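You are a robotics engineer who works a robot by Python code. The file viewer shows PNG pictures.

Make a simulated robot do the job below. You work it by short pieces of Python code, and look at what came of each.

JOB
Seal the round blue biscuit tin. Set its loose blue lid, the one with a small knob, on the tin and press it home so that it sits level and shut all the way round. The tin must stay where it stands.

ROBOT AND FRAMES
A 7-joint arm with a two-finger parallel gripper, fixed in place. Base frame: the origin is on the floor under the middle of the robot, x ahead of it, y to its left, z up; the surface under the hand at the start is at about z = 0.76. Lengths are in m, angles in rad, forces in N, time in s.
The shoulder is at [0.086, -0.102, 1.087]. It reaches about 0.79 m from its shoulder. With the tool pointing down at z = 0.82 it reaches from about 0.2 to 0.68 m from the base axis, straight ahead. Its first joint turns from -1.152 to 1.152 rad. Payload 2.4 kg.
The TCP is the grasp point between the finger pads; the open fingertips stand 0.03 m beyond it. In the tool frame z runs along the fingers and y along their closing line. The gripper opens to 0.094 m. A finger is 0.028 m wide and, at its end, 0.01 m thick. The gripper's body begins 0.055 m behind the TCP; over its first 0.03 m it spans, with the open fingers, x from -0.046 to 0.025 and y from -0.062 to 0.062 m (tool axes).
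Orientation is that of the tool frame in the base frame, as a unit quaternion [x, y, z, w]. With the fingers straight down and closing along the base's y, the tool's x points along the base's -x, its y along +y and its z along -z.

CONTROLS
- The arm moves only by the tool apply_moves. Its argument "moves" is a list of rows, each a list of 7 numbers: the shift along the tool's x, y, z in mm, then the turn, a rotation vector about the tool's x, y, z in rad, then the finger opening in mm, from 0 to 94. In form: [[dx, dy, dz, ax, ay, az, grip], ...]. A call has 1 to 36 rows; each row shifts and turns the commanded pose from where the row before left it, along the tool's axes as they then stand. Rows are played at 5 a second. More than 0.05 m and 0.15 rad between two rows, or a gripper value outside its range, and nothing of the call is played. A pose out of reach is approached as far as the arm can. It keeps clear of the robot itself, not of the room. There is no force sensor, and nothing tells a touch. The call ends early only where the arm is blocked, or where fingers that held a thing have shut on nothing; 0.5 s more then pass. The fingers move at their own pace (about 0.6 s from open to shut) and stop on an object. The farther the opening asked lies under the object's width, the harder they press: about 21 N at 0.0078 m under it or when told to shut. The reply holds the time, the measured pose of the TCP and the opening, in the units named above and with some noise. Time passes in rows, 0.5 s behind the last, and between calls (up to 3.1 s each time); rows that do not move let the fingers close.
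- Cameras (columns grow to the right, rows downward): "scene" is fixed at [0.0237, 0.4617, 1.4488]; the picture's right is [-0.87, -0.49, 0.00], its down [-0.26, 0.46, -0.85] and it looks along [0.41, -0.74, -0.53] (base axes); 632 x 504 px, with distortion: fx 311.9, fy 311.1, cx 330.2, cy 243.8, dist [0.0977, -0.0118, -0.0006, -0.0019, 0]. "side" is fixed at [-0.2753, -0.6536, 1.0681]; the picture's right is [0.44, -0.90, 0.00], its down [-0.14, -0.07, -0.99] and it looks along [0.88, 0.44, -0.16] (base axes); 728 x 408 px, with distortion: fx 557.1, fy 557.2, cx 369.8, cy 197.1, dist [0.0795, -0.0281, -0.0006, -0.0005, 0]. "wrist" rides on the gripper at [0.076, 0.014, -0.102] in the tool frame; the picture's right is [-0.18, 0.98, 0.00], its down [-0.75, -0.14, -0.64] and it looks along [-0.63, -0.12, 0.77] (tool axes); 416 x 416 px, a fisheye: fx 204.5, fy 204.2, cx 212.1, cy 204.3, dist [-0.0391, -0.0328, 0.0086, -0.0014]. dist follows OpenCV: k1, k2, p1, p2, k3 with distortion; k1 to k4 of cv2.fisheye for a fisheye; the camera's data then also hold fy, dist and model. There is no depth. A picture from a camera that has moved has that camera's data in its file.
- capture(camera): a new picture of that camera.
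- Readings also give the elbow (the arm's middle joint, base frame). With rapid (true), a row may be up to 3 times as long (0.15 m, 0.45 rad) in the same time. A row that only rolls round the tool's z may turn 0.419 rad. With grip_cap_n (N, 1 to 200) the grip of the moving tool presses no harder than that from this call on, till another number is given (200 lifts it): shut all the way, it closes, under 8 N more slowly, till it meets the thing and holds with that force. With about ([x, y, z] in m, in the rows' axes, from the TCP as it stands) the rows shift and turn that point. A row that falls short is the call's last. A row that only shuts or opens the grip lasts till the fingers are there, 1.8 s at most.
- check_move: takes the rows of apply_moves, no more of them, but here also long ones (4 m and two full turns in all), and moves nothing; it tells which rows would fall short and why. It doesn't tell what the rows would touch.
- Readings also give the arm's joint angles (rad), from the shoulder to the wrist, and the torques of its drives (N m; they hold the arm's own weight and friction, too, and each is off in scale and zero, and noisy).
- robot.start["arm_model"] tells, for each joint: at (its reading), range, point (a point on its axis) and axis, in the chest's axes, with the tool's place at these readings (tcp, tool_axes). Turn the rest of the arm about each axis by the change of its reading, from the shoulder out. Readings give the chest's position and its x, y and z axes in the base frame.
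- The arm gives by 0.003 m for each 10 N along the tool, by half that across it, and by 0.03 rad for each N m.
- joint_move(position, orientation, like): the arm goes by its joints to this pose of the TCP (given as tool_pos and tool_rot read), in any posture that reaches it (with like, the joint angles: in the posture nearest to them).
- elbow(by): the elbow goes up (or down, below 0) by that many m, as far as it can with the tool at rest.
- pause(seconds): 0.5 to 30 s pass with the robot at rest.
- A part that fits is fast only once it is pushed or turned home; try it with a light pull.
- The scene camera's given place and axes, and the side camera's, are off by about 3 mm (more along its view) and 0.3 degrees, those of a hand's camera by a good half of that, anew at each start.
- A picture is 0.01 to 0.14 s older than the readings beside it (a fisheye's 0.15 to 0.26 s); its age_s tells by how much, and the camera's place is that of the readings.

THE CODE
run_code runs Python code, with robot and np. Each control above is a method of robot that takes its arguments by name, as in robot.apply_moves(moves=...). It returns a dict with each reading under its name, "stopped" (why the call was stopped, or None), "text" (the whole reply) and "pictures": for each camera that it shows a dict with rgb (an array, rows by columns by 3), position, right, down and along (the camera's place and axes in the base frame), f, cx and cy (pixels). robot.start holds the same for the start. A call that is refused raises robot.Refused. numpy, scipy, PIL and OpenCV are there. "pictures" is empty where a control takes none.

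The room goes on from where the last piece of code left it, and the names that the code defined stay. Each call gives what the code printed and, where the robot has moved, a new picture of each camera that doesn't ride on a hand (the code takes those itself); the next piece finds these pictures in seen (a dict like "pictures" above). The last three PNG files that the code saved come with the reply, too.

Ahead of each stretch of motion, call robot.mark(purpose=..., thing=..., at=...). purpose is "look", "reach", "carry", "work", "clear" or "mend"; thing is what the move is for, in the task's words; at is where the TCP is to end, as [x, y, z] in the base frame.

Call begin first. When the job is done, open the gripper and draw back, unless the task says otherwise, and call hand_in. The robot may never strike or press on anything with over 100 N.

Request:
begin()

```text
The code runs in /workdir/runs/start0.
clock: 0.0
tool_pos: [0.3443, -0.2048, 1.0788]
tool_rot: [0.001, 1.0, 0.0, 0.0]
opening: 0.094
joint angles: [0.871, -0.496, 0.061, 2.122, 0.0, 0.958, -0.375]
joint torques: [0.33, 0.21, -7.16, -2.9, 0.02, 0.06, 0.08]
elbow: [0.1265, -0.121, 1.4108]
chest position: [-0.0004, -0.0, 1.1207]
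chest axes: [[1.0, 0.0002, 0.0], [-0.0002, 1.0, 0.0], [0.0, 0.0, 1.0]]
at 0 s; pictures: scene, side
```

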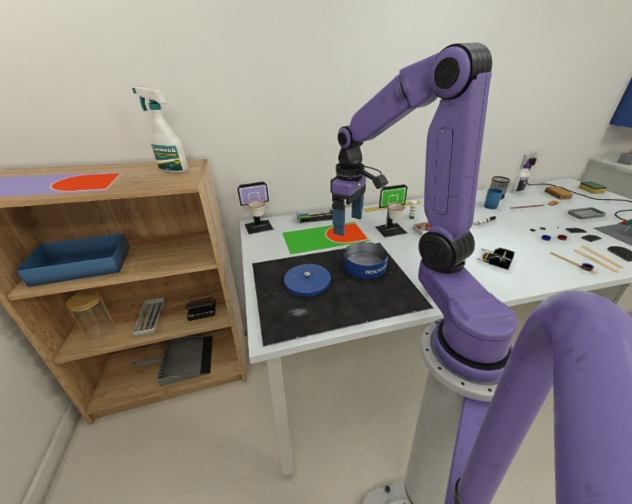

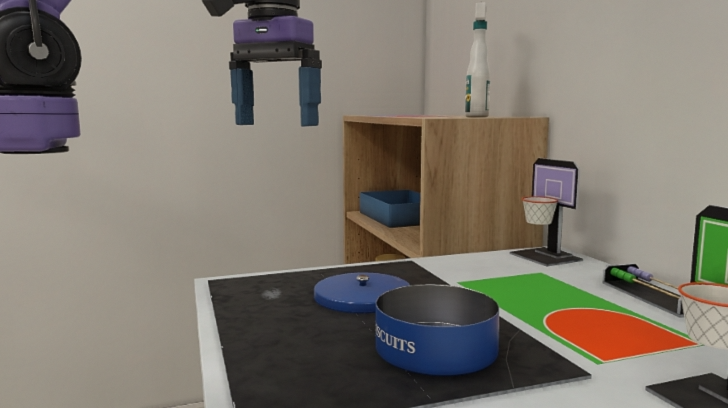

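```python
from PIL import Image
import cv2
print(robot.start.keys())
print(robot.start['arm_model'])
for k,p in robot.start['pictures'].items():
    print(k,{a:b for a,b in p.items() if a!='rgb'})
w=robot.capture(camera='wrist')
print(w['text'])
pw=w['pictures']['wrist']
print({a:b for a,b in pw.items() if a!='rgb'})
Image.fromarray(pw['rgb']).resize((1040,1040),Image.LANCZOS).save('w.png')
P=robot.start['pictures']
Image.fromarray(P['scene']['rgb']).crop((260,220,420,320)).resize((1280,800),Image.LANCZOS).save('a.png')
Image.fromarray(P['side']['rgb']).crop((300,255,520,385)).resize((1320,780),Image.LANCZOS).save('b.png')
```

```text
dict_keys(['stopped', 'text', 'clock', 'tool_pos', 'tool_rot', 'opening', 'joint angles', 'joint torques', 'elbow', 'chest position', 'chest axes', 'pictures', 'arm_model'])
{'at': [0.87074, -0.49498, 0.06039, 2.12319, -0.00017, 0.95819, -0.37594], 'range': [[-1.11701, 1.11701], [-2.25147, 2.25147], [-1.46608, 2.05949], [0.03491, 2.56563], [-2.86234, 2.86234], [-2.00713, 2.00713], [-3.00197, 3.00197]], 'point': [[0.0, 0.0, -0.113], [0.0863, -0.1025, -0.033], [0.0863, -0.1025, 0.0], [0.1273, -0.1186, 0.2891], [0.2069, -0.1501, 0.2613], [0.346, -0.2049, 0.1562], [0.346, -0.2049, 0.0932]], 'axis': [[0.0, 0.0, -1.0], [0.0, 0.0, -1.0], [0.367, 0.9302, 0.0], [0.367, 0.9302, 0.0], [0.761, -0.3002, -0.5751], [0.3669, 0.9303, -0.0001], [-0.0002, 0.0, -1.0]], 'slides': [False, False, False, False, False, False, False], 'tcp': [0.346, -0.2049, -0.0418], 'tool_axes': [[-1.0, -0.0003, 0.0002], [-0.0003, 1.0, 0.0], [-0.0002, 0.0, -1.0]]}
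scene {'position': array([0.0237, 0.4617, 1.4488]), 'right': array([-0.8731, -0.4876,  0.    ]), 'down': array([-0.257 ,  0.4603, -0.8497]), 'along': array([ 0.4143, -0.7419, -0.5272]), 'f': 311.9, 'cx': 330.2, 'cy': 243.8, 'fy': 311.1, 'dist': array([ 0.0977, -0.0118, -0.0006, -0.0019,  0.    ]), 'model': 'radial', 'age_s': 0.026}
wrist {'position': array([ 0.2691, -0.1911,  1.1813]), 'right': array([1.833e-01, 9.831e-01, 4.000e-04]), 'down': array([ 0.7543, -0.1409,  0.6413]), 'along': array([ 0.6305, -0.1172, -0.7673]), 'f': 204.5, 'cx': 212.1, 'cy': 204.3, 'fy': 204.2, 'dist': array([-0.0391, -0.0328,  0.0086, -0.0014]), 'model': 'fisheye', 'age_s': 0.193}
side {'position': array([-0.2753, -0.6536,  1.0681]), 'right': array([ 0.4446, -0.8957,  0.    ]), 'down': array([-0.1431, -0.071 , -0.9872]), 'along': array([ 0.8842,  0.4389, -0.1598]), 'f': 557.1, 'cx': 369.8, 'cy': 197.1, 'fy': 557.2, 'dist': array([ 0.0795, -0.0281, -0.0006, -0.0005,  0.    ]), 'model': 'radial', 'age_s': 0.072}
taken
{'position': array([ 0.2691, -0.1911,  1.1813]), 'right': array([1.833e-01, 9.831e-01, 4.000e-04]), 'down': array([ 0.7543, -0.1409,  0.6413]), 'along': array([ 0.6305, -0.1172, -0.7673]), 'f': 204.5, 'cx': 212.1, 'cy': 204.3, 'fy': 204.2, 'dist': array([-0.0391, -0.0328,  0.0086, -0.0014]), 'model': 'fisheye', 'age_s': 0.193}
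at 0 s; pictures: w.png, a.png, b.png
```

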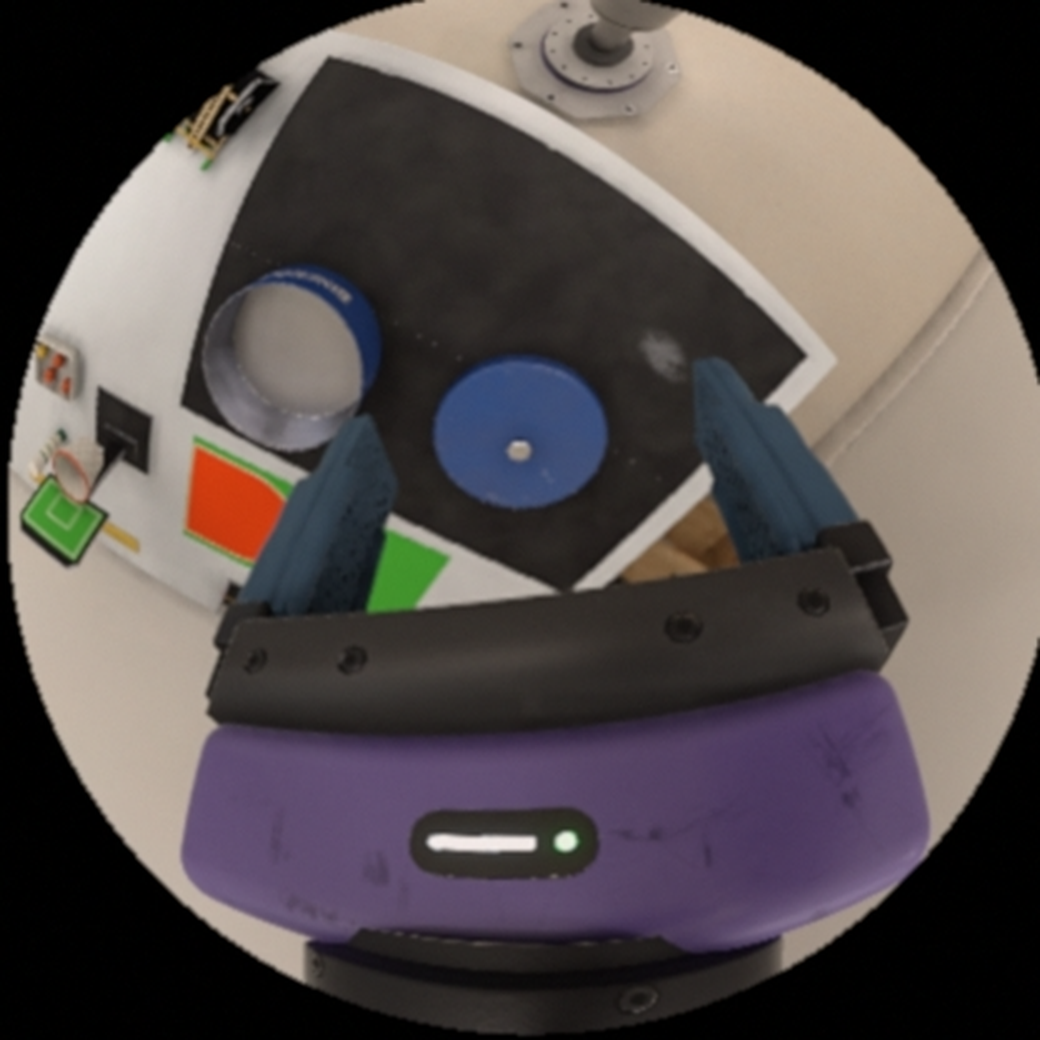

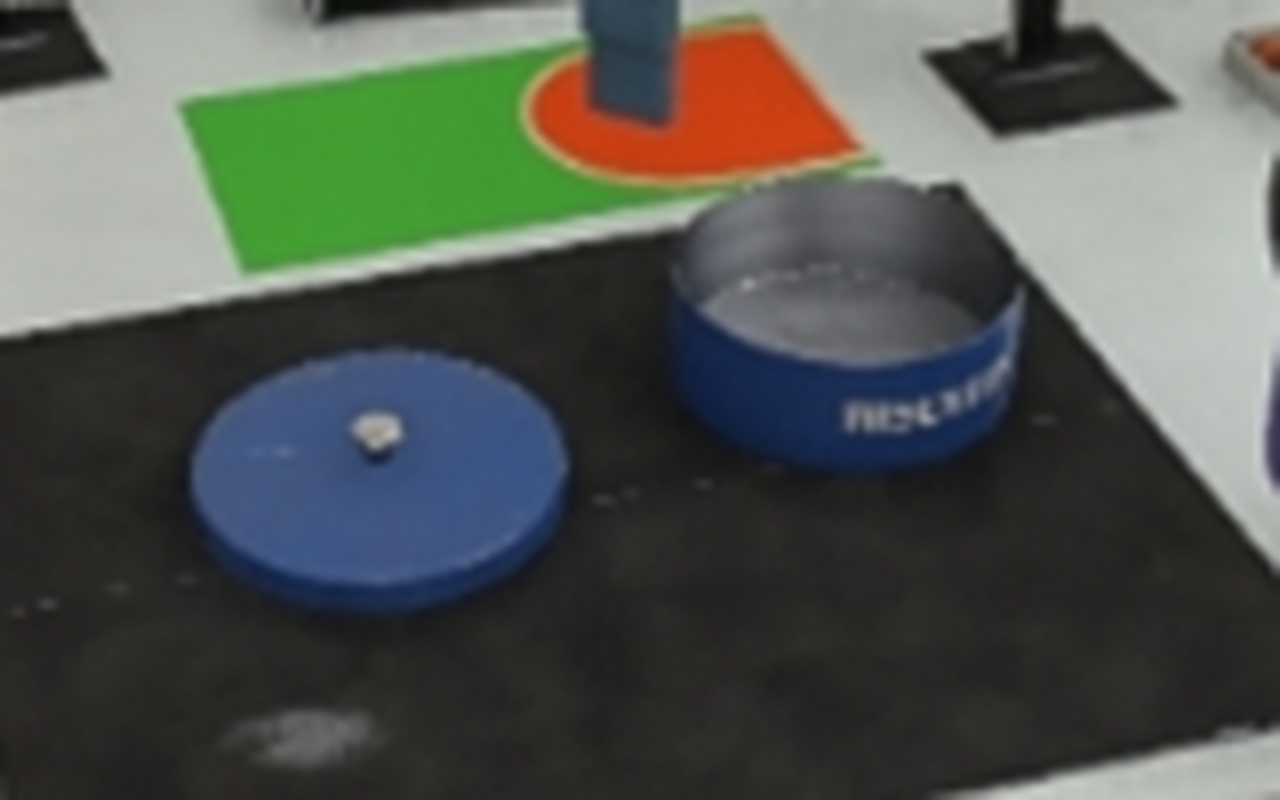

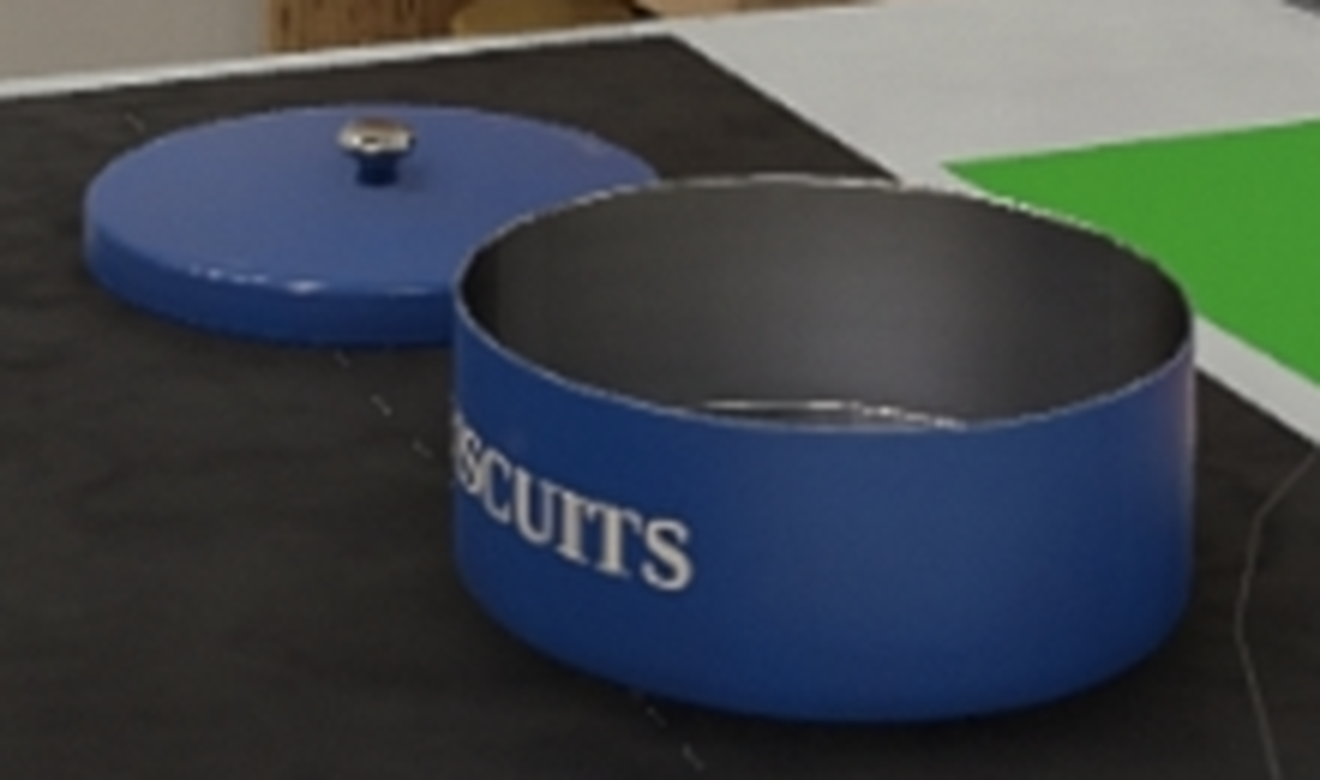

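```python
from scipy.optimize import least_squares
from scipy.spatial.transform import Rotation as Ro
from scipy.ndimage import map_coordinates, gaussian_filter
from PIL import ImageDraw
def Rm(c): return np.array([c['right'],c['down'],c['along']])
def proj(c,X):
    X=np.atleast_2d(X); q=(X-c['position'])@Rm(c).T
    d=c['dist']
    if c['model']=='fisheye':
        r=np.hypot(q[:,0],q[:,1]); th=np.arctan2(r,q[:,2])
        td=th*(1+d[0]*th**2+d[1]*th**4+d[2]*th**6+d[3]*th**8)
        x=q[:,0]/r*td; y=q[:,1]/r*td
    else:
        a=q[:,0]/q[:,2]; b=q[:,1]/q[:,2]; r2=a*a+b*b
        k=1+d[0]*r2+d[1]*r2**2+d[4]*r2**3
        x=a*k+2*d[2]*a*b+d[3]*(r2+2*a*a); y=b*k+d[2]*(r2+2*b*b)+2*d[3]*a*b
    return np.c_[c['f']*x+c['cx'],c['fy']*y+c['cy']]
def ray(c,uv):
    uv=np.atleast_2d(np.array(uv,float)).reshape(-1,1,2)
    K=np.array([[c['f'],0,c['cx']],[0,c['fy'],c['cy']],[0,0,1]])
    if c['model']=='fisheye':
        d=c['dist']; x=(uv[:,0,0]-c['cx'])/c['f']; y=(uv[:,0,1]-c['cy'])/c['fy']; td=np.hypot(x,y); th=td.copy()
        for i in range(40): th=td/(1+d[0]*th**2+d[1]*th**4+d[2]*th**6+d[3]*th**8)
        v=np.c_[x/td*np.sin(th),y/td*np.sin(th),np.cos(th)]
    else:
        n=cv2.undistortPoints(uv,K,c['dist']).reshape(-1,2); v=np.c_[n,np.ones(len(n))]
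    v=v@Rm(c); return v/np.linalg.norm(v,axis=1)[:,None]
def onz(c,uv,z):
    v=ray(c,uv); return c['position']+v*((z-c['position'][2])/v[:,2])[:,None]
def tri(obs):
    A=np.zeros((3,3));b=np.zeros(3)
    for c,uv in obs:
        v=ray(c,uv)[0]; M=np.eye(3)-np.outer(v,v); A+=M;b+=M@c['position']
    X=np.linalg.solve(A,b)
    return X,[np.round(proj(c,X)[0]-uv,1) for c,uv in obs]
def avg(cam,n=6):
    ps=[robot.capture(camera=cam)['pictures'][cam] for i in range(n)]
    c=dict(ps[-1]); c['rgb']=np.mean([p['rgb'] for p in ps],0)
    for k in ['position','right','down','along']: c[k]=np.mean([p[k] for p in ps],0)
    return c
def show(c,box,s,name,curves=[],pts=[],gain=1):
    im=Image.fromarray(np.clip(c['rgb']*float(gain),0,255).astype(np.uint8)).crop(box).resize(((box[2]-box[0])*s,(box[3]-box[1])*s),Image.BICUBIC)
    dr=ImageDraw.Draw(im)
    for X in curves:
        for u in (proj(c,X)+.5-np.array(box[:2]))*s: dr.ellipse([u[0]-1,u[1]-1,u[0]+1,u[1]+1],fill=(255,255,0))
    for U in pts:
        for u in (np.atleast_2d(U)+.5-np.array(box[:2]))*s: dr.ellipse([u[0]-1.5,u[1]-1.5,u[0]+1.5,u[1]+1.5],fill=(255,0,0))
    im.save(name)
def circ(x,y,z,r,n=90,a0=0,a1=2*np.pi):
    a=np.linspace(a0,a1,n,endpoint=False); return np.c_[x+r*np.cos(a),y+r*np.sin(a),np.full(n,z)]
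S0=avg('scene');D0=avg('side');W0=avg('wrist')
print(W0['position'],W0['along'])
knob=[(S0,(260+377/8-.5,220+430/8-.5)),(D0,(300+377/6-.5,255+135/6-.5)),(W0,(519/2.5-.5,450/2.5-.5))]
print(tri(knob))
show(S0,(240,220,450,360),6,'a.png');show(D0,(190,240,620,408),3,'b.png');show(W0,(60,10,350,260),4,'w.png')
```

```text
[ 0.2691 -0.1911  1.1813] [ 0.6305 -0.1172 -0.7673]
(array([ 0.51374713, -0.24899455,  0.79322305]), [array([-0. ,  0.7]), array([ 0.4, -1.2]), array([-0.4, -0.1])])
at 0 s; pictures: a.png, b.png, w.png
```

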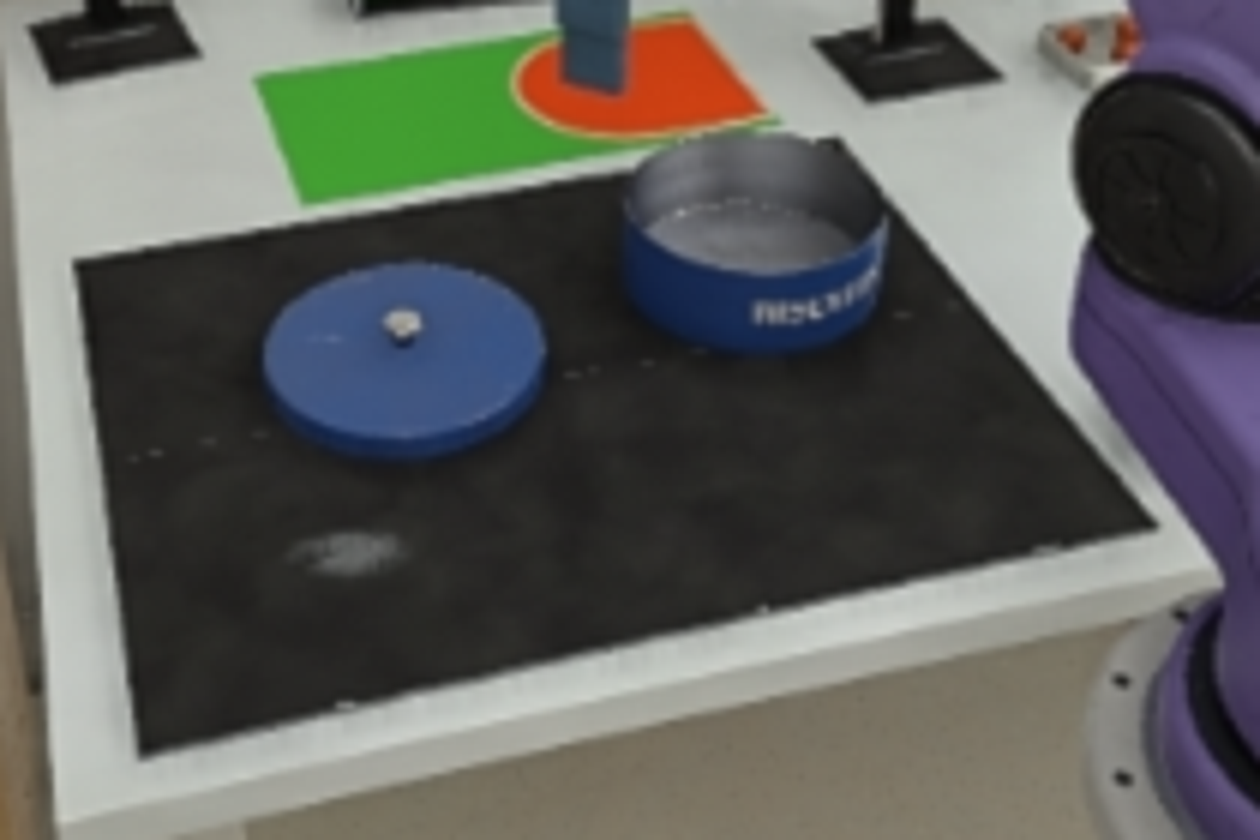

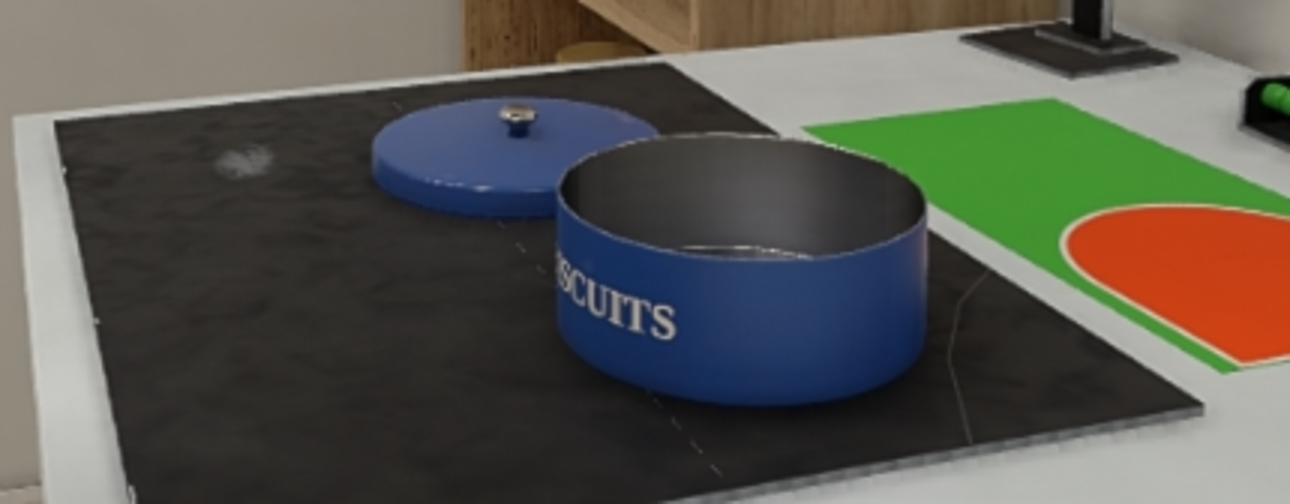

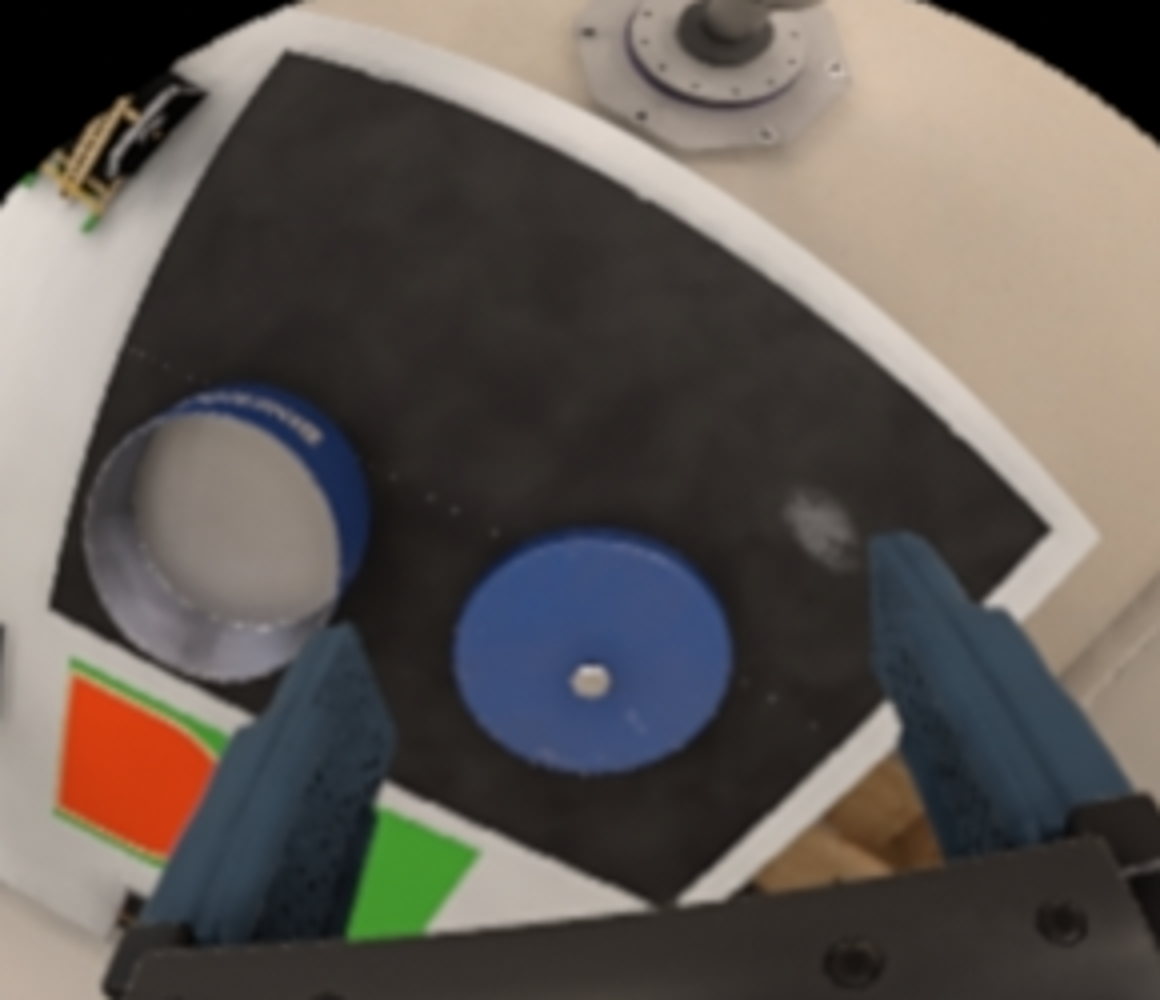

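```python
def uS(p): return np.array(p,float)/6+np.array([240,220])-.5
def uD(p): return np.array(p,float)/3+np.array([190,240])-.5
def uW(p): return np.array(p,float)/4+np.array([60,10])-.5
pts={'m1':dict(S=uS((139,757)),D=uD((54,121)),W0=uW((1052,527))),
 'm2':dict(S=uS((73,260)),D=uD((665,62)),W0=uW((668,912))),
 'm3':dict(S=uS((840,138)),D=uD((1204,404)),W0=uW((50,606))),
 'm4':dict(S=uS((1160,524)),W0=uW((286,50))),
 'g1':dict(S=uS((302,205)),D=uD((801,127))),
 'g2':dict(S=uS((254,77)),D=uD((1054,98)),W0=uW((482,852))),
 'g3':dict(S=uS((783,122)),D=uD((1224,374)),W0=uW((70,656))),
 't1':dict(S=uS((57,826)),D=uD((13,116)),W0=uW((1100,538)))}
C={'S':S0,'D':D0,'W0':W0}
for k,o in pts.items(): print(k,*tri([(C[n],u) for n,u in o.items()]))
rimW=uW([(85,530),(100,470),(150,425),(210,412),(280,445),(325,505),(341,570),(230,682),(160,660),(105,600)])
rimD=np.array([(456,290),(500,228),(620,188),(780,174),(950,190),(1120,245),(1193,320),(1130,390),(980,425),(850,430),(700,417),(560,380),(480,330)])/6+np.array([300,255])-.5
rimS=np.array([(672,270),(700,208),(760,184),(840,176),(920,190),(1000,235),(1024,285),(980,338),(870,366),(770,352),(700,316)])/8+np.array([260,220])-.5
def cres(c,U,x,y,z,r):
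    Q=proj(c,circ(x,y,z,r,360)); T=np.roll(Q,-1,0)-np.roll(Q,1,0); N=np.c_[T[:,1],-T[:,0]]; N/=np.linalg.norm(N,axis=1)[:,None]
    i=np.argmin(((U[:,None]-Q[None])**2).sum(2),1); return ((U-Q[i])*N[i]).sum(1)
f=least_squares(lambda p:np.r_[cres(W0,rimW,*p),cres(D0,rimD,*p),cres(S0,rimS,*p)],[.4,-.42,.82,.08]);print('tin',f.x,np.round(f.fun,1)); tin=f.x
lidW=uW([(454,650),(490,575),(590,538),(690,575),(733,660),(690,740),(590,774),(495,738)])
lidD=np.array([(85,210),(130,155),(250,115),(400,103),(550,122),(640,163),(130,255),(210,277),(310,290),(420,292)])/6+np.array([300,255])-.5
lidS=np.array([(191,475),(240,395),(320,357),(400,348),(490,372),(568,460),(520,545),(380,587),(250,555)])/8+np.array([260,220])-.5
f=least_squares(lambda p:np.r_[cres(W0,lidW,*p),cres(D0,lidD,*p),cres(S0,lidS,*p)],[.51,-.25,.775,.08]);print('lid',f.x,np.round(f.fun,1)); lid=f.x
```

```text
m1 [0.46738213 0.04276949 0.76077388] [array([-0.2,  0.4]), array([-0.7, -0.7]), array([-0.8,  0.1])]
m2 [ 0.75436618 -0.23758876  0.7611697 ] [array([-0.3,  0.7]), array([ 0.2, -1.5]), array([-0.7, -0.3])]
m3 [ 0.38728834 -0.60968175  0.76267502] [array([-0.3,  0.4]), array([ 0.1, -0.7]), array([-0.6, -0. ])]
m4 [ 0.10200496 -0.32919575  0.76532614] [array([-0.4,  0.1]), array([-0.5, -0.2])]
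g1 [ 0.66715451 -0.36253628  0.7579035 ] [array([0.1, 0.7]), array([ 0.8, -1.4])]
g2 [ 0.75553185 -0.44400273  0.74814854] [array([2.5, 9.2]), array([-27.2,   6.5]), array([-15.1,  18.7])]
g3 [ 0.43071392 -0.61483899  0.75930294] [array([-0. ,  0.6]), array([ 1.3, -2.1]), array([-0.1, -0.2])]
t1 [0.4785288  0.08500219 0.7551937 ] [array([-0.3,  0.3]), array([-0.4, -0.8]), array([-0.7, -0.2])]
tin [ 0.37430119 -0.42634366  0.82142832  0.07782144] [-0.6 -0.6  0.2 -0.2  0.7  0.5 -0.8 -1.6 -0.8 -0.1 -0.1  0.1  0.2  0.2
  0.6  1.4  1.2 -0.   0.   0.  -0.2 -0.2  0.1 -0.2 -0.9 -0.6 -0.6 -0.4
 -0.5 -0.7  0.4  0.5  0.4  0.2]
lid [ 0.51487291 -0.24886053  0.77513492  0.0812231 ] [ 0.5  0.4  0.3  0.2 -1.1 -0.5 -0.5  0.2 -0.2  0.8  0.1 -0.2  0.3  1.5
 -0.7 -0.   0.1  0.   0.5 -0.5 -1.2 -1.4 -0.8 -0.7 -0.2  0.6  1.4]
at 0 s; pictures: none, as the robot has not moved
```

```python
def read(n=8):
    rs=[robot.capture(camera='wrist') for i in range(n)]
    return rs
r0=robot.capture(camera='wrist'); print({k:v for k,v in r0.items() if k!='pictures'})
Rd=Ro.from_quat([0,1,0,0])
cmdP=np.array(robot.start['tool_pos'],float); cmdR=Ro.from_quat(robot.start['tool_rot']); cmdG=94
def rows_for(path,grips):
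    rows=[];p=cmdP.copy()
    for q,g in zip(path,grips):
        d=Rd.inv().apply(q-p)*1000; rows.append([*map(float,d),0,0,0,float(g)]); p=q
    return rows
def line(T,n):
    t=np.arange(1,n+1)/n; s=t*t*(3-2*t); return [cmdP+(np.array(T)-cmdP)*a for a in s]
log=[]
def play(path,grips,**kw):
    global cmdP,cmdG
    r=robot.apply_moves(moves=rows_for(path,grips),**kw); cmdP=np.array(path[-1]); cmdG=grips[-1]
    log.append((cmdP.copy(),r)); print('cmd',np.round(cmdP,4)); print(r['text']); return r
T=[0.5145,-0.249,0.865]
path=line(T,10); g=list(np.linspace(94,46,11)[1:])
print(robot.check_move(moves=rows_for([np.array(T),np.array([.5145,-.249,.807]),np.array([.5145,-.249,.90]),np.array([.374,-.426,.90]),np.array([.374,-.426,.84])],[46]*5))['text'])
```

```text
{'stopped': None, 'text': 'taken', 'taken': ''}
every row is in reach
at 0 s; pictures: scene, side
```

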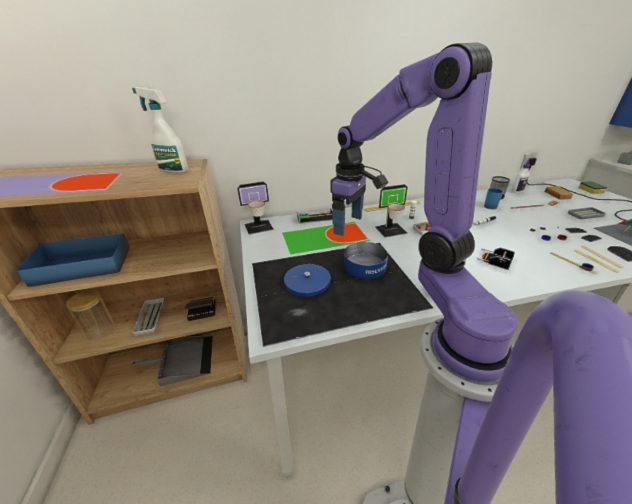

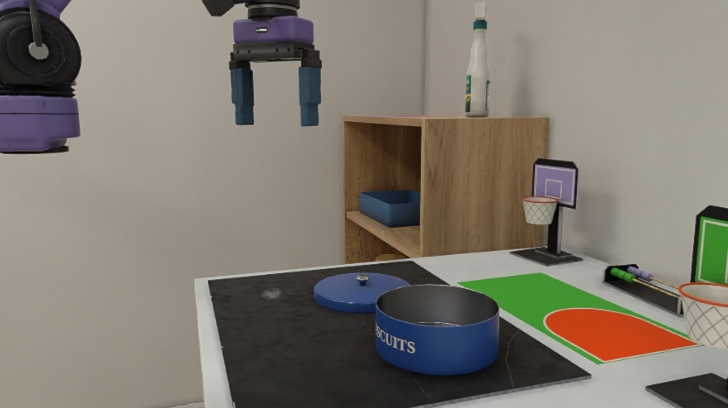

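```python
robot.mark(purpose='reach',thing='blue lid with a small knob',at=[0.5145,-0.249,0.808])
r=play(path,g)
W1=avg('wrist');S1=avg('scene');D1=avg('side')
print({a:b for a,b in W1.items() if a!='rgb'})
show(W1,(0,0,416,416),3,'w.png',[circ(*lid),circ(*tin),circ(.5145,-.249,.793,.01,20)])
show(D1,(290,170,520,385),5,'b.png')
```

```text
cmd [ 0.5145 -0.249   0.865 ]
clock: 2.4
tool_pos: [0.5169, -0.249, 0.8653]
tool_rot: [0.0, 1.0, 0.0, -0.002]
opening: 0.0462
joint angles: [0.714, -0.342, 0.993, 1.478, -0.002, 0.674, -0.368]
joint torques: [0.37, 0.04, -15.14, -1.95, 0.01, -0.02, 0.02]
elbow: [0.3419, -0.1821, 1.2564]
joints allow a turn about the tool's z of: [3.491, -2.618]
chest position: [-0.0004, -0.0, 1.1207]
chest axes: [[1.0, 0.0, 0.0], [0.0, 1.0, 0.0], [0.0, 0.0, 1.0]]
{'position': array([ 0.4395, -0.2356,  0.9683]), 'right': array([ 1.831e-01,  9.831e-01, -8.000e-04]), 'down': array([ 0.7544, -0.14  ,  0.6412]), 'along': array([ 0.6302, -0.118 , -0.7673]), 'f': 204.5, 'cx': 212.1, 'cy': 204.3, 'fy': 204.2, 'dist': array([-0.0391, -0.0328,  0.0086, -0.0014]), 'model': 'fisheye', 'age_s': 0.191}
at 2 s; pictures: scene, side, w.png, b.png
```

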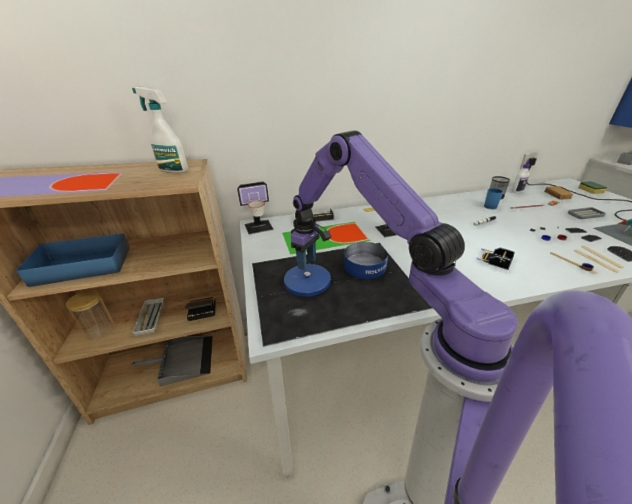

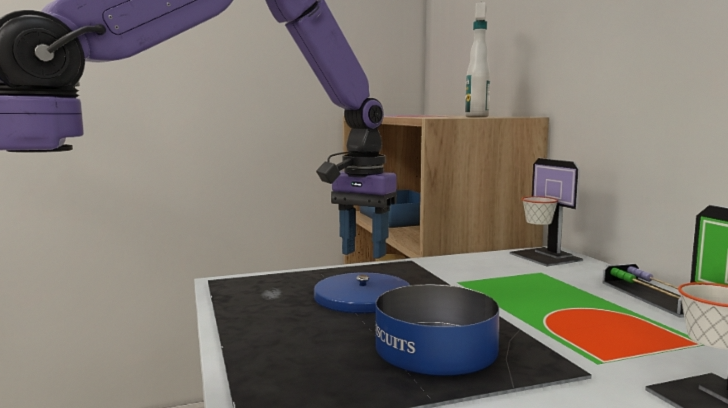

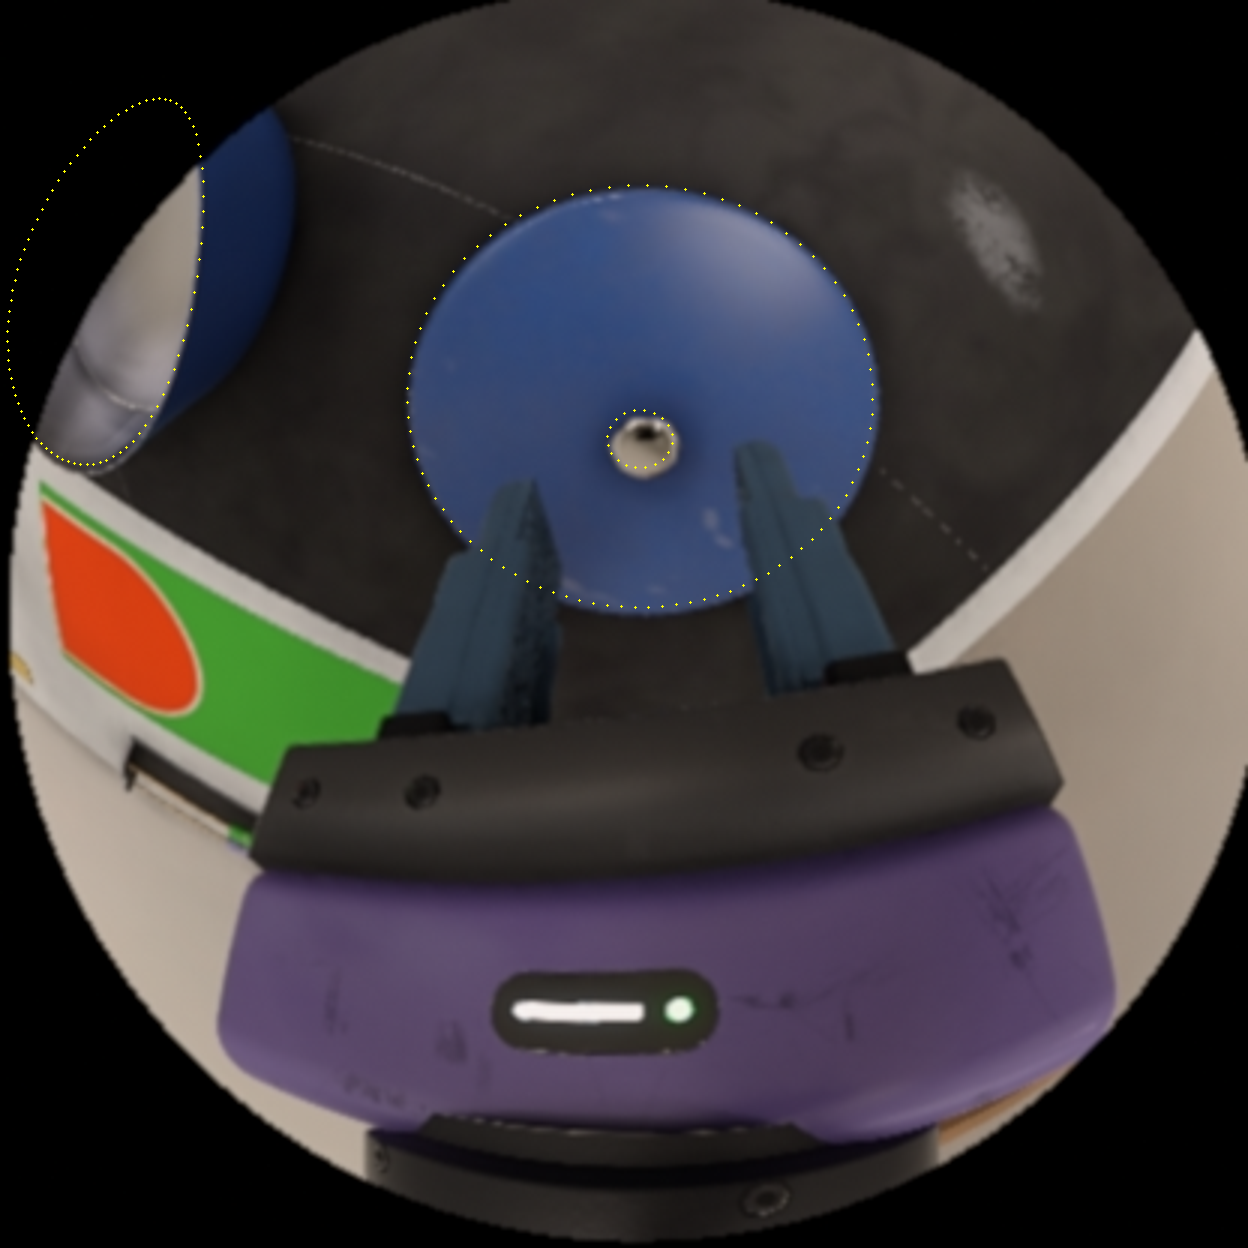

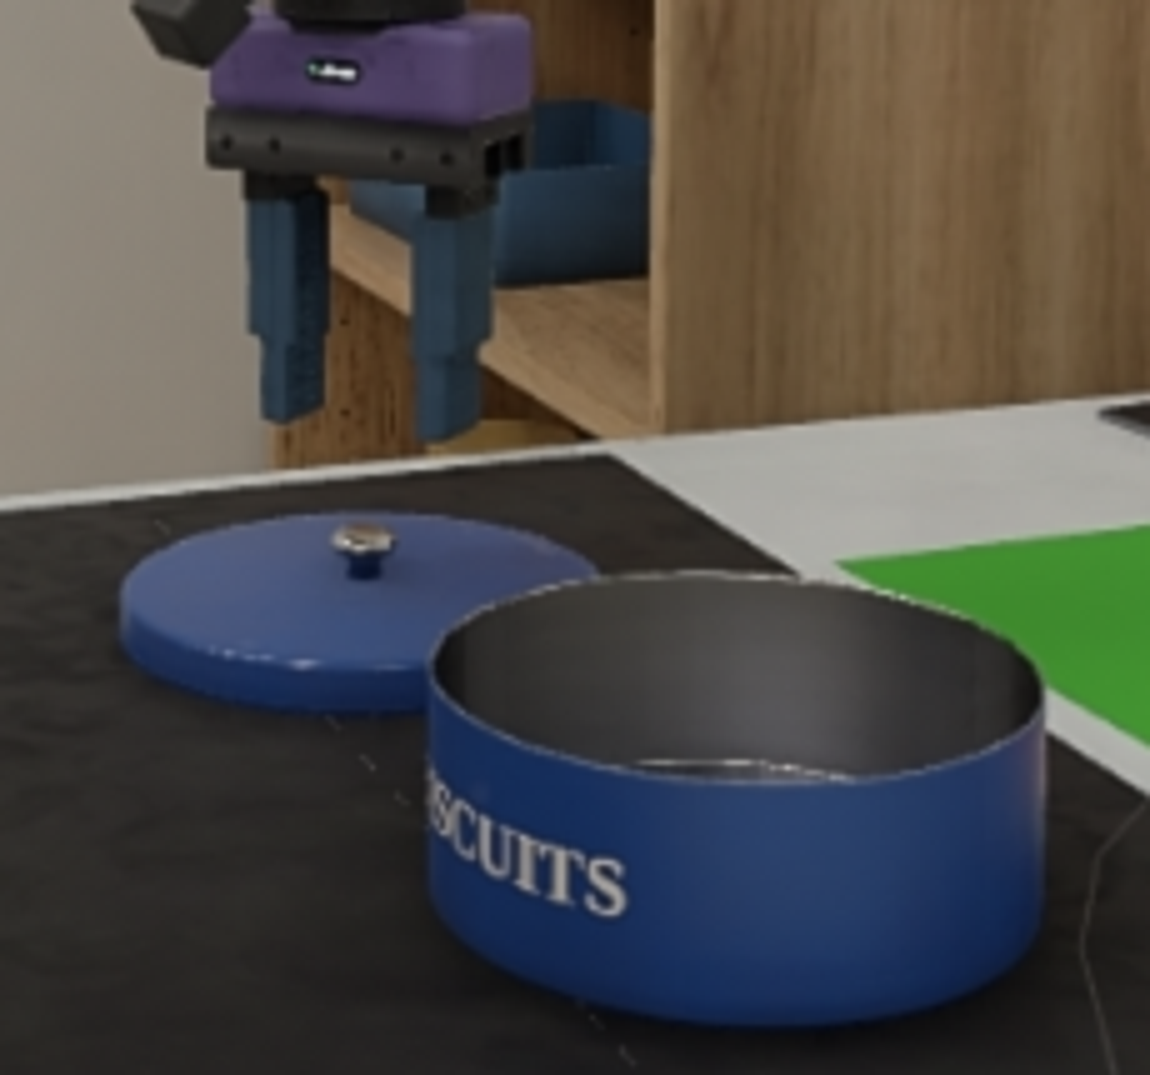

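```python
W1=avg('wrist',8);S1=avg('scene');D1=avg('side')
print({a:b for a,b in W1.items() if a in('position','along','right')})
def edges(c,X,kind='blue',w=3.5,ctr=None):
    # subpixel edge along outward normals of the projected curve
    Q=proj(c,X); T=np.gradient(Q,axis=0); N=np.c_[T[:,1],-T[:,0]]; N/=np.linalg.norm(N,axis=1)[:,None]
    m=proj(c,np.array(ctr))[0]
    if np.mean(((Q-m)*N).sum(1))<0: N=-N
    im=c['rgb'].astype(float); s=np.arange(-w,w+.01,.1); out=[]
    for q,n in zip(Q,N):
        P_=q+s[:,None]*n
        v=np.array([map_coordinates(im[max(0,int(q[1])-12):int(q[1])+13,max(0,int(q[0])-12):int(q[0])+13,k],[P_[:,1]-max(0,int(q[1])-12),P_[:,0]-max(0,int(q[0])-12)],order=3,mode='nearest') for k in range(3)])
        if kind=='blue': gr=np.abs(np.gradient(v[2]-v[0]))
        elif kind=='b': gr=np.abs(np.gradient(v[2]))
        else: gr=np.linalg.norm(np.gradient(v,axis=1),axis=0)
        i=np.argmax(gr)
        if 2<i<len(s)-3: out.append(P_[i])
    return np.array(out)
def arc(p,z,a0,a1,n): return circ(p[0],p[1],z,p[3],n,np.radians(a0),np.radians(a1))
E=[]
def add(name,c,obj,p,z,a0,a1,n,kind,w=3.5):
    U=edges(c,arc(p,z,a0,a1,n),kind,w,[p[0],p[1],z]); E.append((name,obj,U)); return U
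C['W1']=W1
zm=.761
add('W1',W1,'lt',lid,.775,70,290,50,'b');add('W1',W1,'lt',lid,.775,-30,20,12,'b',4.5)
add('W1',W1,'tr',tin,tin[2],30,90,14,'all');add('W1',W1,'tb',tin,zm,30,100,14,'blue',4)
add('W0',W0,'lt',lid,.775,-95,75,36,'b');add('W0',W0,'lb',lid,zm,120,220,16,'blue',2.5)
add('W0',W0,'tr',tin,tin[2],40,170,22,'all',2.5);add('W0',W0,'tr',tin,tin[2],190,345,26,'all',2.5);add('W0',W0,'tb',tin,zm,60,160,16,'blue',2.5)
add('S',S0,'lt',lid,.775,-140,30,30,'b',2.5);add('S',S0,'lb',lid,zm,60,190,20,'blue',2.5)
add('S',S0,'tr',tin,tin[2],50,170,20,'all',2.5);add('S',S0,'tb',tin,zm,40,180,20,'blue',2.5)
add('D',D0,'lt',lid,.775,-30,110,30,'b');add('D',D0,'lb',lid,zm,125,215,20,'blue')
add('D',D0,'tr',tin,tin[2],125,275,30,'blue',2.5);add('D',D0,'tb',tin,zm,125,275,30,'blue')
show(W1,(40,20,320,230),4,'w.png',pts=[U for n,o,U in E if n=='W1'])
show(D0,(300,255,520,385),6,'b.png',pts=[U for n,o,U in E if n=='D'])
show(S0,(270,230,400,310),9,'a.png',pts=[U for n,o,U in E if n=='S'])
def corr(c,d):
    c=dict(c); R=Rm(c); c['position']=c['position']+d[:3]@R
    R=Ro.from_rotvec(d[3:]).as_matrix()@R; c['right'],c['down'],c['along']=R; return c
pts['g2'].pop('W0',None)
E.append(('D','tr',rimD[:7]));E.append(('S','tr',rimS[:7]))
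pk=list(pts); X0=np.array([tri([(C[n],u) for n,u in pts[k].items()])[0] for k in pk])
def unpack(p):
    cs={n:corr(c,p[0:6] if n[0]=='S' else p[6:12] if n[0]=='D' else p[12:18]) for n,c in C.items()}
    l=p[18:22];t=p[22:26];z=p[26]
    return cs,{'lt':l,'lb':[l[0],l[1],z,l[3]],'tr':t,'tb':[t[0],t[1],z,t[3]]},p[27:27+3*len(pk)].reshape(-1,3)
sig=np.r_[[.003,.003,.005,.005,.005,.005]*2,[.0017,.0017,.0025,.003,.003,.003]]
def res(p):
    cs,o,X=unpack(p); r=[p[:18]/sig]
    for n,ob,U in E: r.append(cres(cs[n],U,*o[ob])/.8)
    for k,x in zip(pk,X):
        for n,u in pts[k].items(): r.append((proj(cs[n],x)[0]-u)/.5)
        if k[0]=='m': r.append([(x[2]-p[26])/.0003])
    return np.concatenate(r)
f=least_squares(res,np.r_[np.zeros(18),lid,tin,zm,X0.ravel()],loss='soft_l1',x_scale=.001,diff_step=None)
pb=f.x; sd=np.sqrt(np.diag(np.linalg.inv(f.jac.T@f.jac)))
np.set_printoptions(precision=4,suppress=True,linewidth=150)
print(pb[:18].reshape(3,6));print(pb[18:27]);print(sd[18:27]);print(pb[27:].reshape(-1,3))
cs,o,X=unpack(pb)
for n,ob,U in E: e=cres(cs[n],U,*o[ob]); print(n,ob,len(U),round(e.mean(),2),round(e.std(),2))
print(tri([(cs['S'],knob[0][1]),(cs['D'],knob[1][1]),(cs['W0'],knob[2][1]),(cs['W1'],(645/3-.5,447/3-.5))]))
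```

```text
{'position': array([ 0.4395, -0.2356,  0.9683]), 'right': array([ 1.831e-01,  9.831e-01, -8.000e-04]), 'along': array([ 0.6302, -0.118 , -0.7673])}
[[-0.0016 -0.0005 -0.0005  0.0001  0.002  -0.004 ]
 [-0.0006  0.0001 -0.0101 -0.0073 -0.0024  0.0001]
 [-0.0001 -0.      0.0006  0.0075 -0.0004 -0.0013]]
[ 0.5176 -0.2479  0.7802  0.0805  0.3777 -0.4269  0.8234  0.0789  0.7644]
[0.002  0.0016 0.0022 0.0004 0.002  0.0017 0.0019 0.0003 0.002 ]
[[ 0.4703  0.0443  0.7643]
 [ 0.7596 -0.2378  0.7644]
 [ 0.3895 -0.6135  0.7642]
 [ 0.1056 -0.3284  0.7643]
 [ 0.6729 -0.3626  0.76  ]
 [ 0.8061 -0.4889  0.76  ]
 [ 0.4357 -0.6176  0.7576]
 [ 0.4814  0.0869  0.7589]]
W1 lt 50 0.08 0.23
W1 lt 12 -0.1 0.17
W1 tr 14 -0.01 0.15
W1 tb 14 0.22 0.12
W0 lt 36 -0.02 0.15
W0 lb 16 -0.18 0.1
W0 tr 22 -0.29 0.2
W0 tr 23 -0.3 0.19
W0 tb 16 -0.09 0.1
S lt 30 -0.01 0.13
S lb 20 0.02 0.22
S tr 20 -0.11 0.24
S tb 20 0.25 0.06
D lt 30 0.01 0.18
D lb 20 -0.23 0.09
D tr 30 -0.02 0.36
D tb 30 0.13 0.16
D tr 7 -0.07 0.47
S tr 7 0.15 0.37
(array([ 0.5175, -0.2482,  0.7957]), [array([0.1, 0.1]), array([0.1, 0. ]), array([0.2, 0.3]), array([-0.2, -0.2])])
at 2 s; pictures: w.png, b.png, a.png
```

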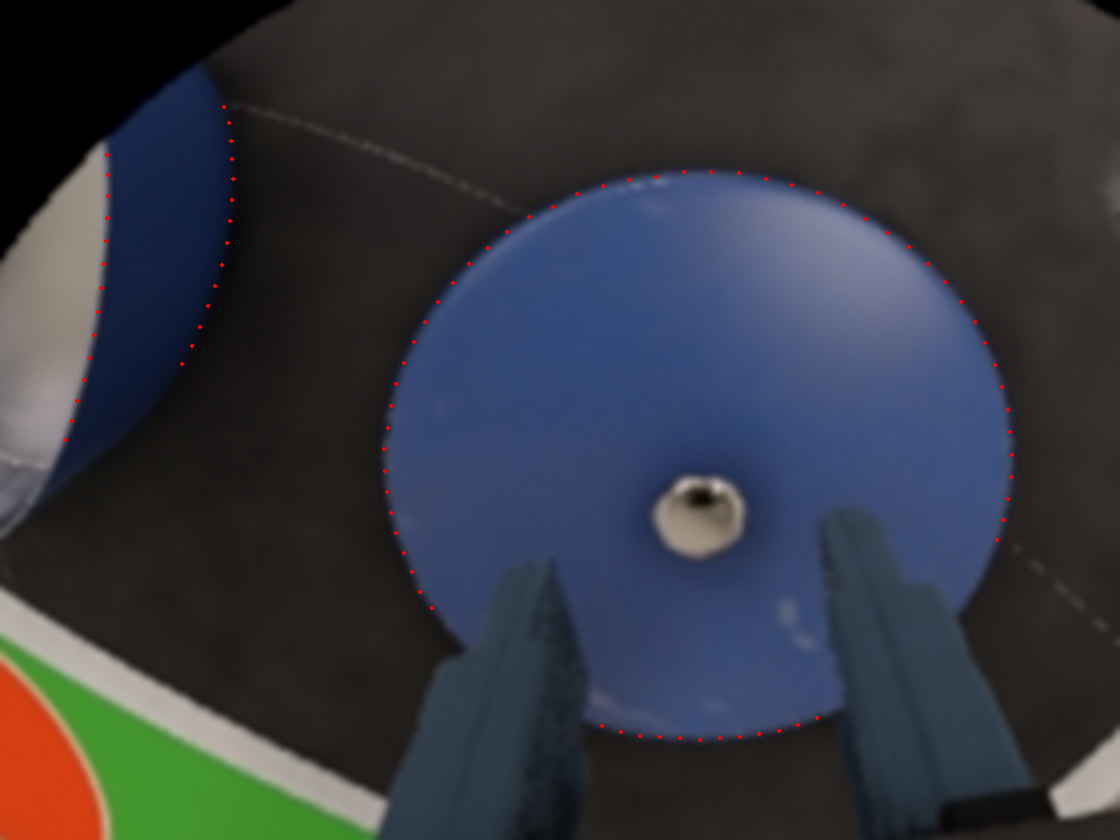

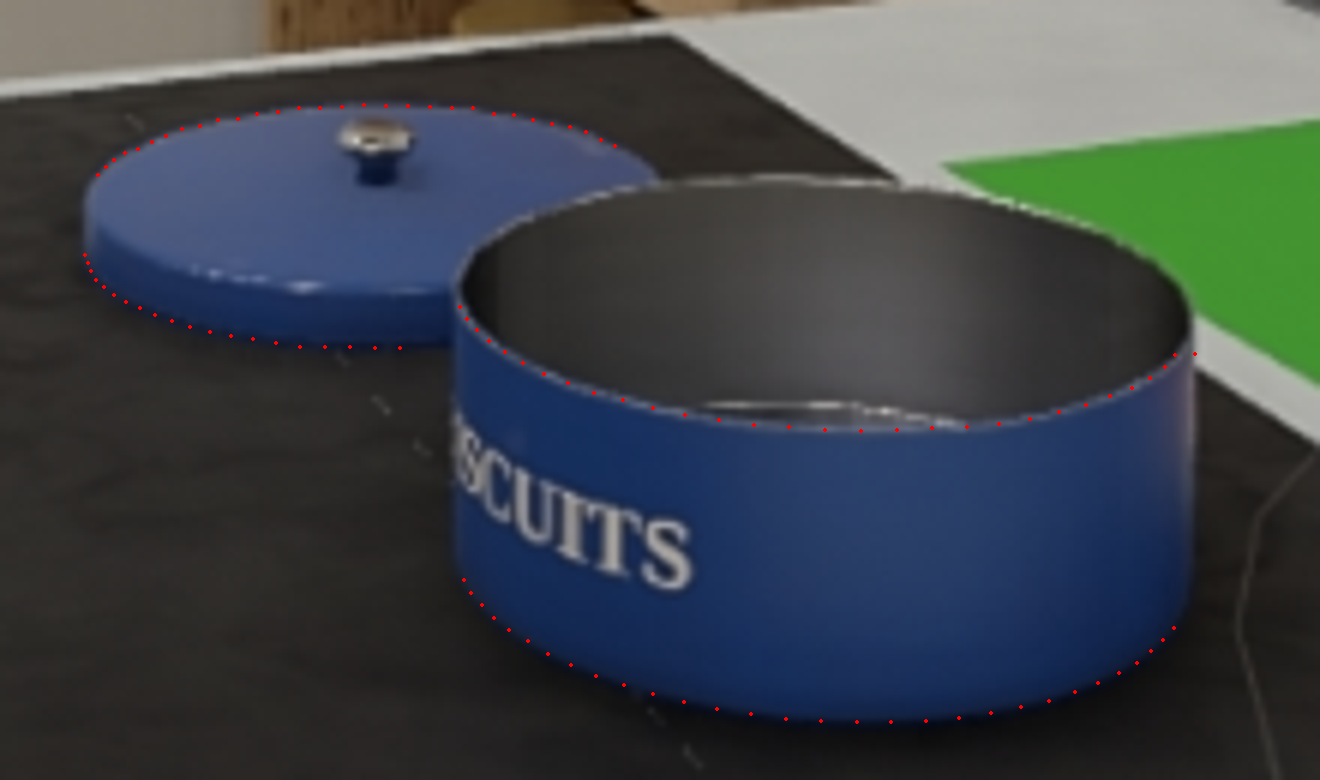

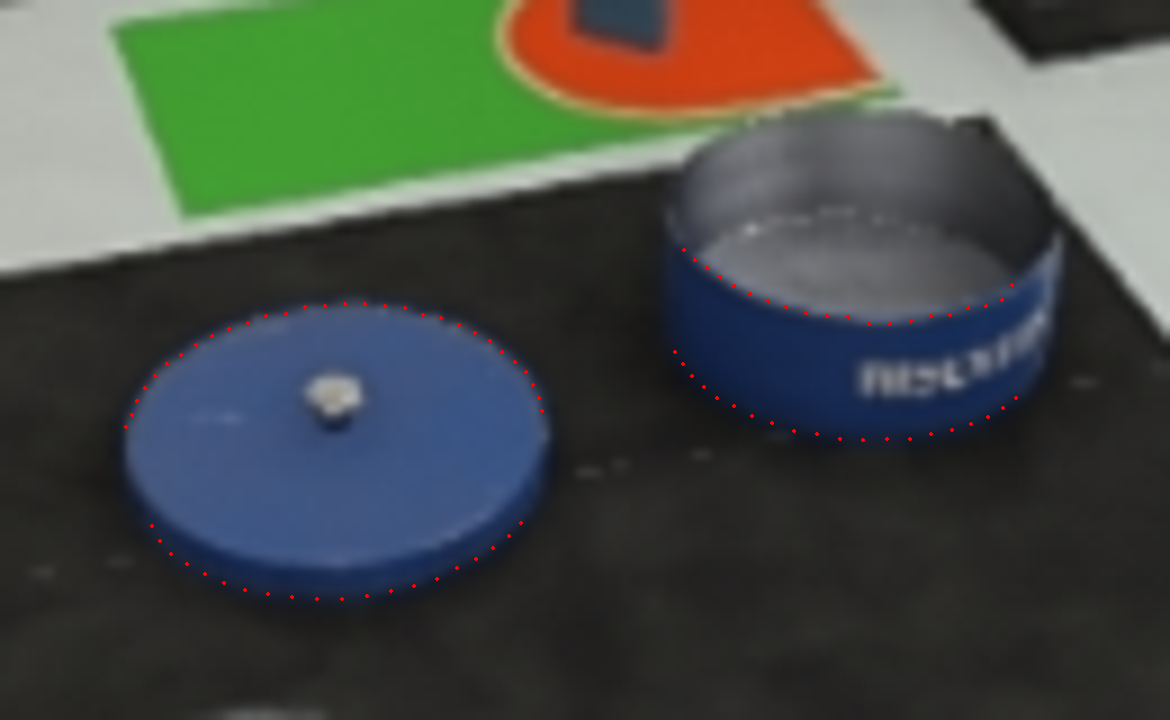

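```python
def fingers(tcp,op):
    out=[]
    for s in(1,-1):
        cs_=[np.array([x,s*(op/2+y),-.03]) for x,y in[(-.014,0),(.014,0),(.014,.01),(-.014,.01)]]
        out.append(np.concatenate([np.linspace(cs_[i],cs_[(i+1)%4],6) for i in range(4)])+tcp)
        for x in(-.014,.014): out.append(np.linspace([x,s*op/2,-.03],[x,s*op/2,.04],15)+tcp)
    return out
tcp=W1['position']+np.array([.076,-.014,-.102]);print(tcp)
show(cs['D'],(325,195,405,295),11,'b.png',fingers(tcp,.046),gain=1.6)
show(cs['S'],(280,230,335,295),16,'a.png',fingers(tcp,.046),gain=1.6) if 0 else None
D1c=corr(D1,pb[6:12]);S1c=corr(S1,pb[:6])
show(D1c,(325,195,405,295),11,'b.png',fingers(tcp,.046),gain=1.6)
show(S1c,(280,230,335,295),16,'a.png',fingers(tcp,.046),gain=1.6)
show(cs['W1'],(120,120,310,260),6,'w.png',fingers(tcp,.046),gain=1.6)
```

```text
[ 0.5155 -0.2496  0.8663]
at 2 s; pictures: b.png, a.png, w.png
```

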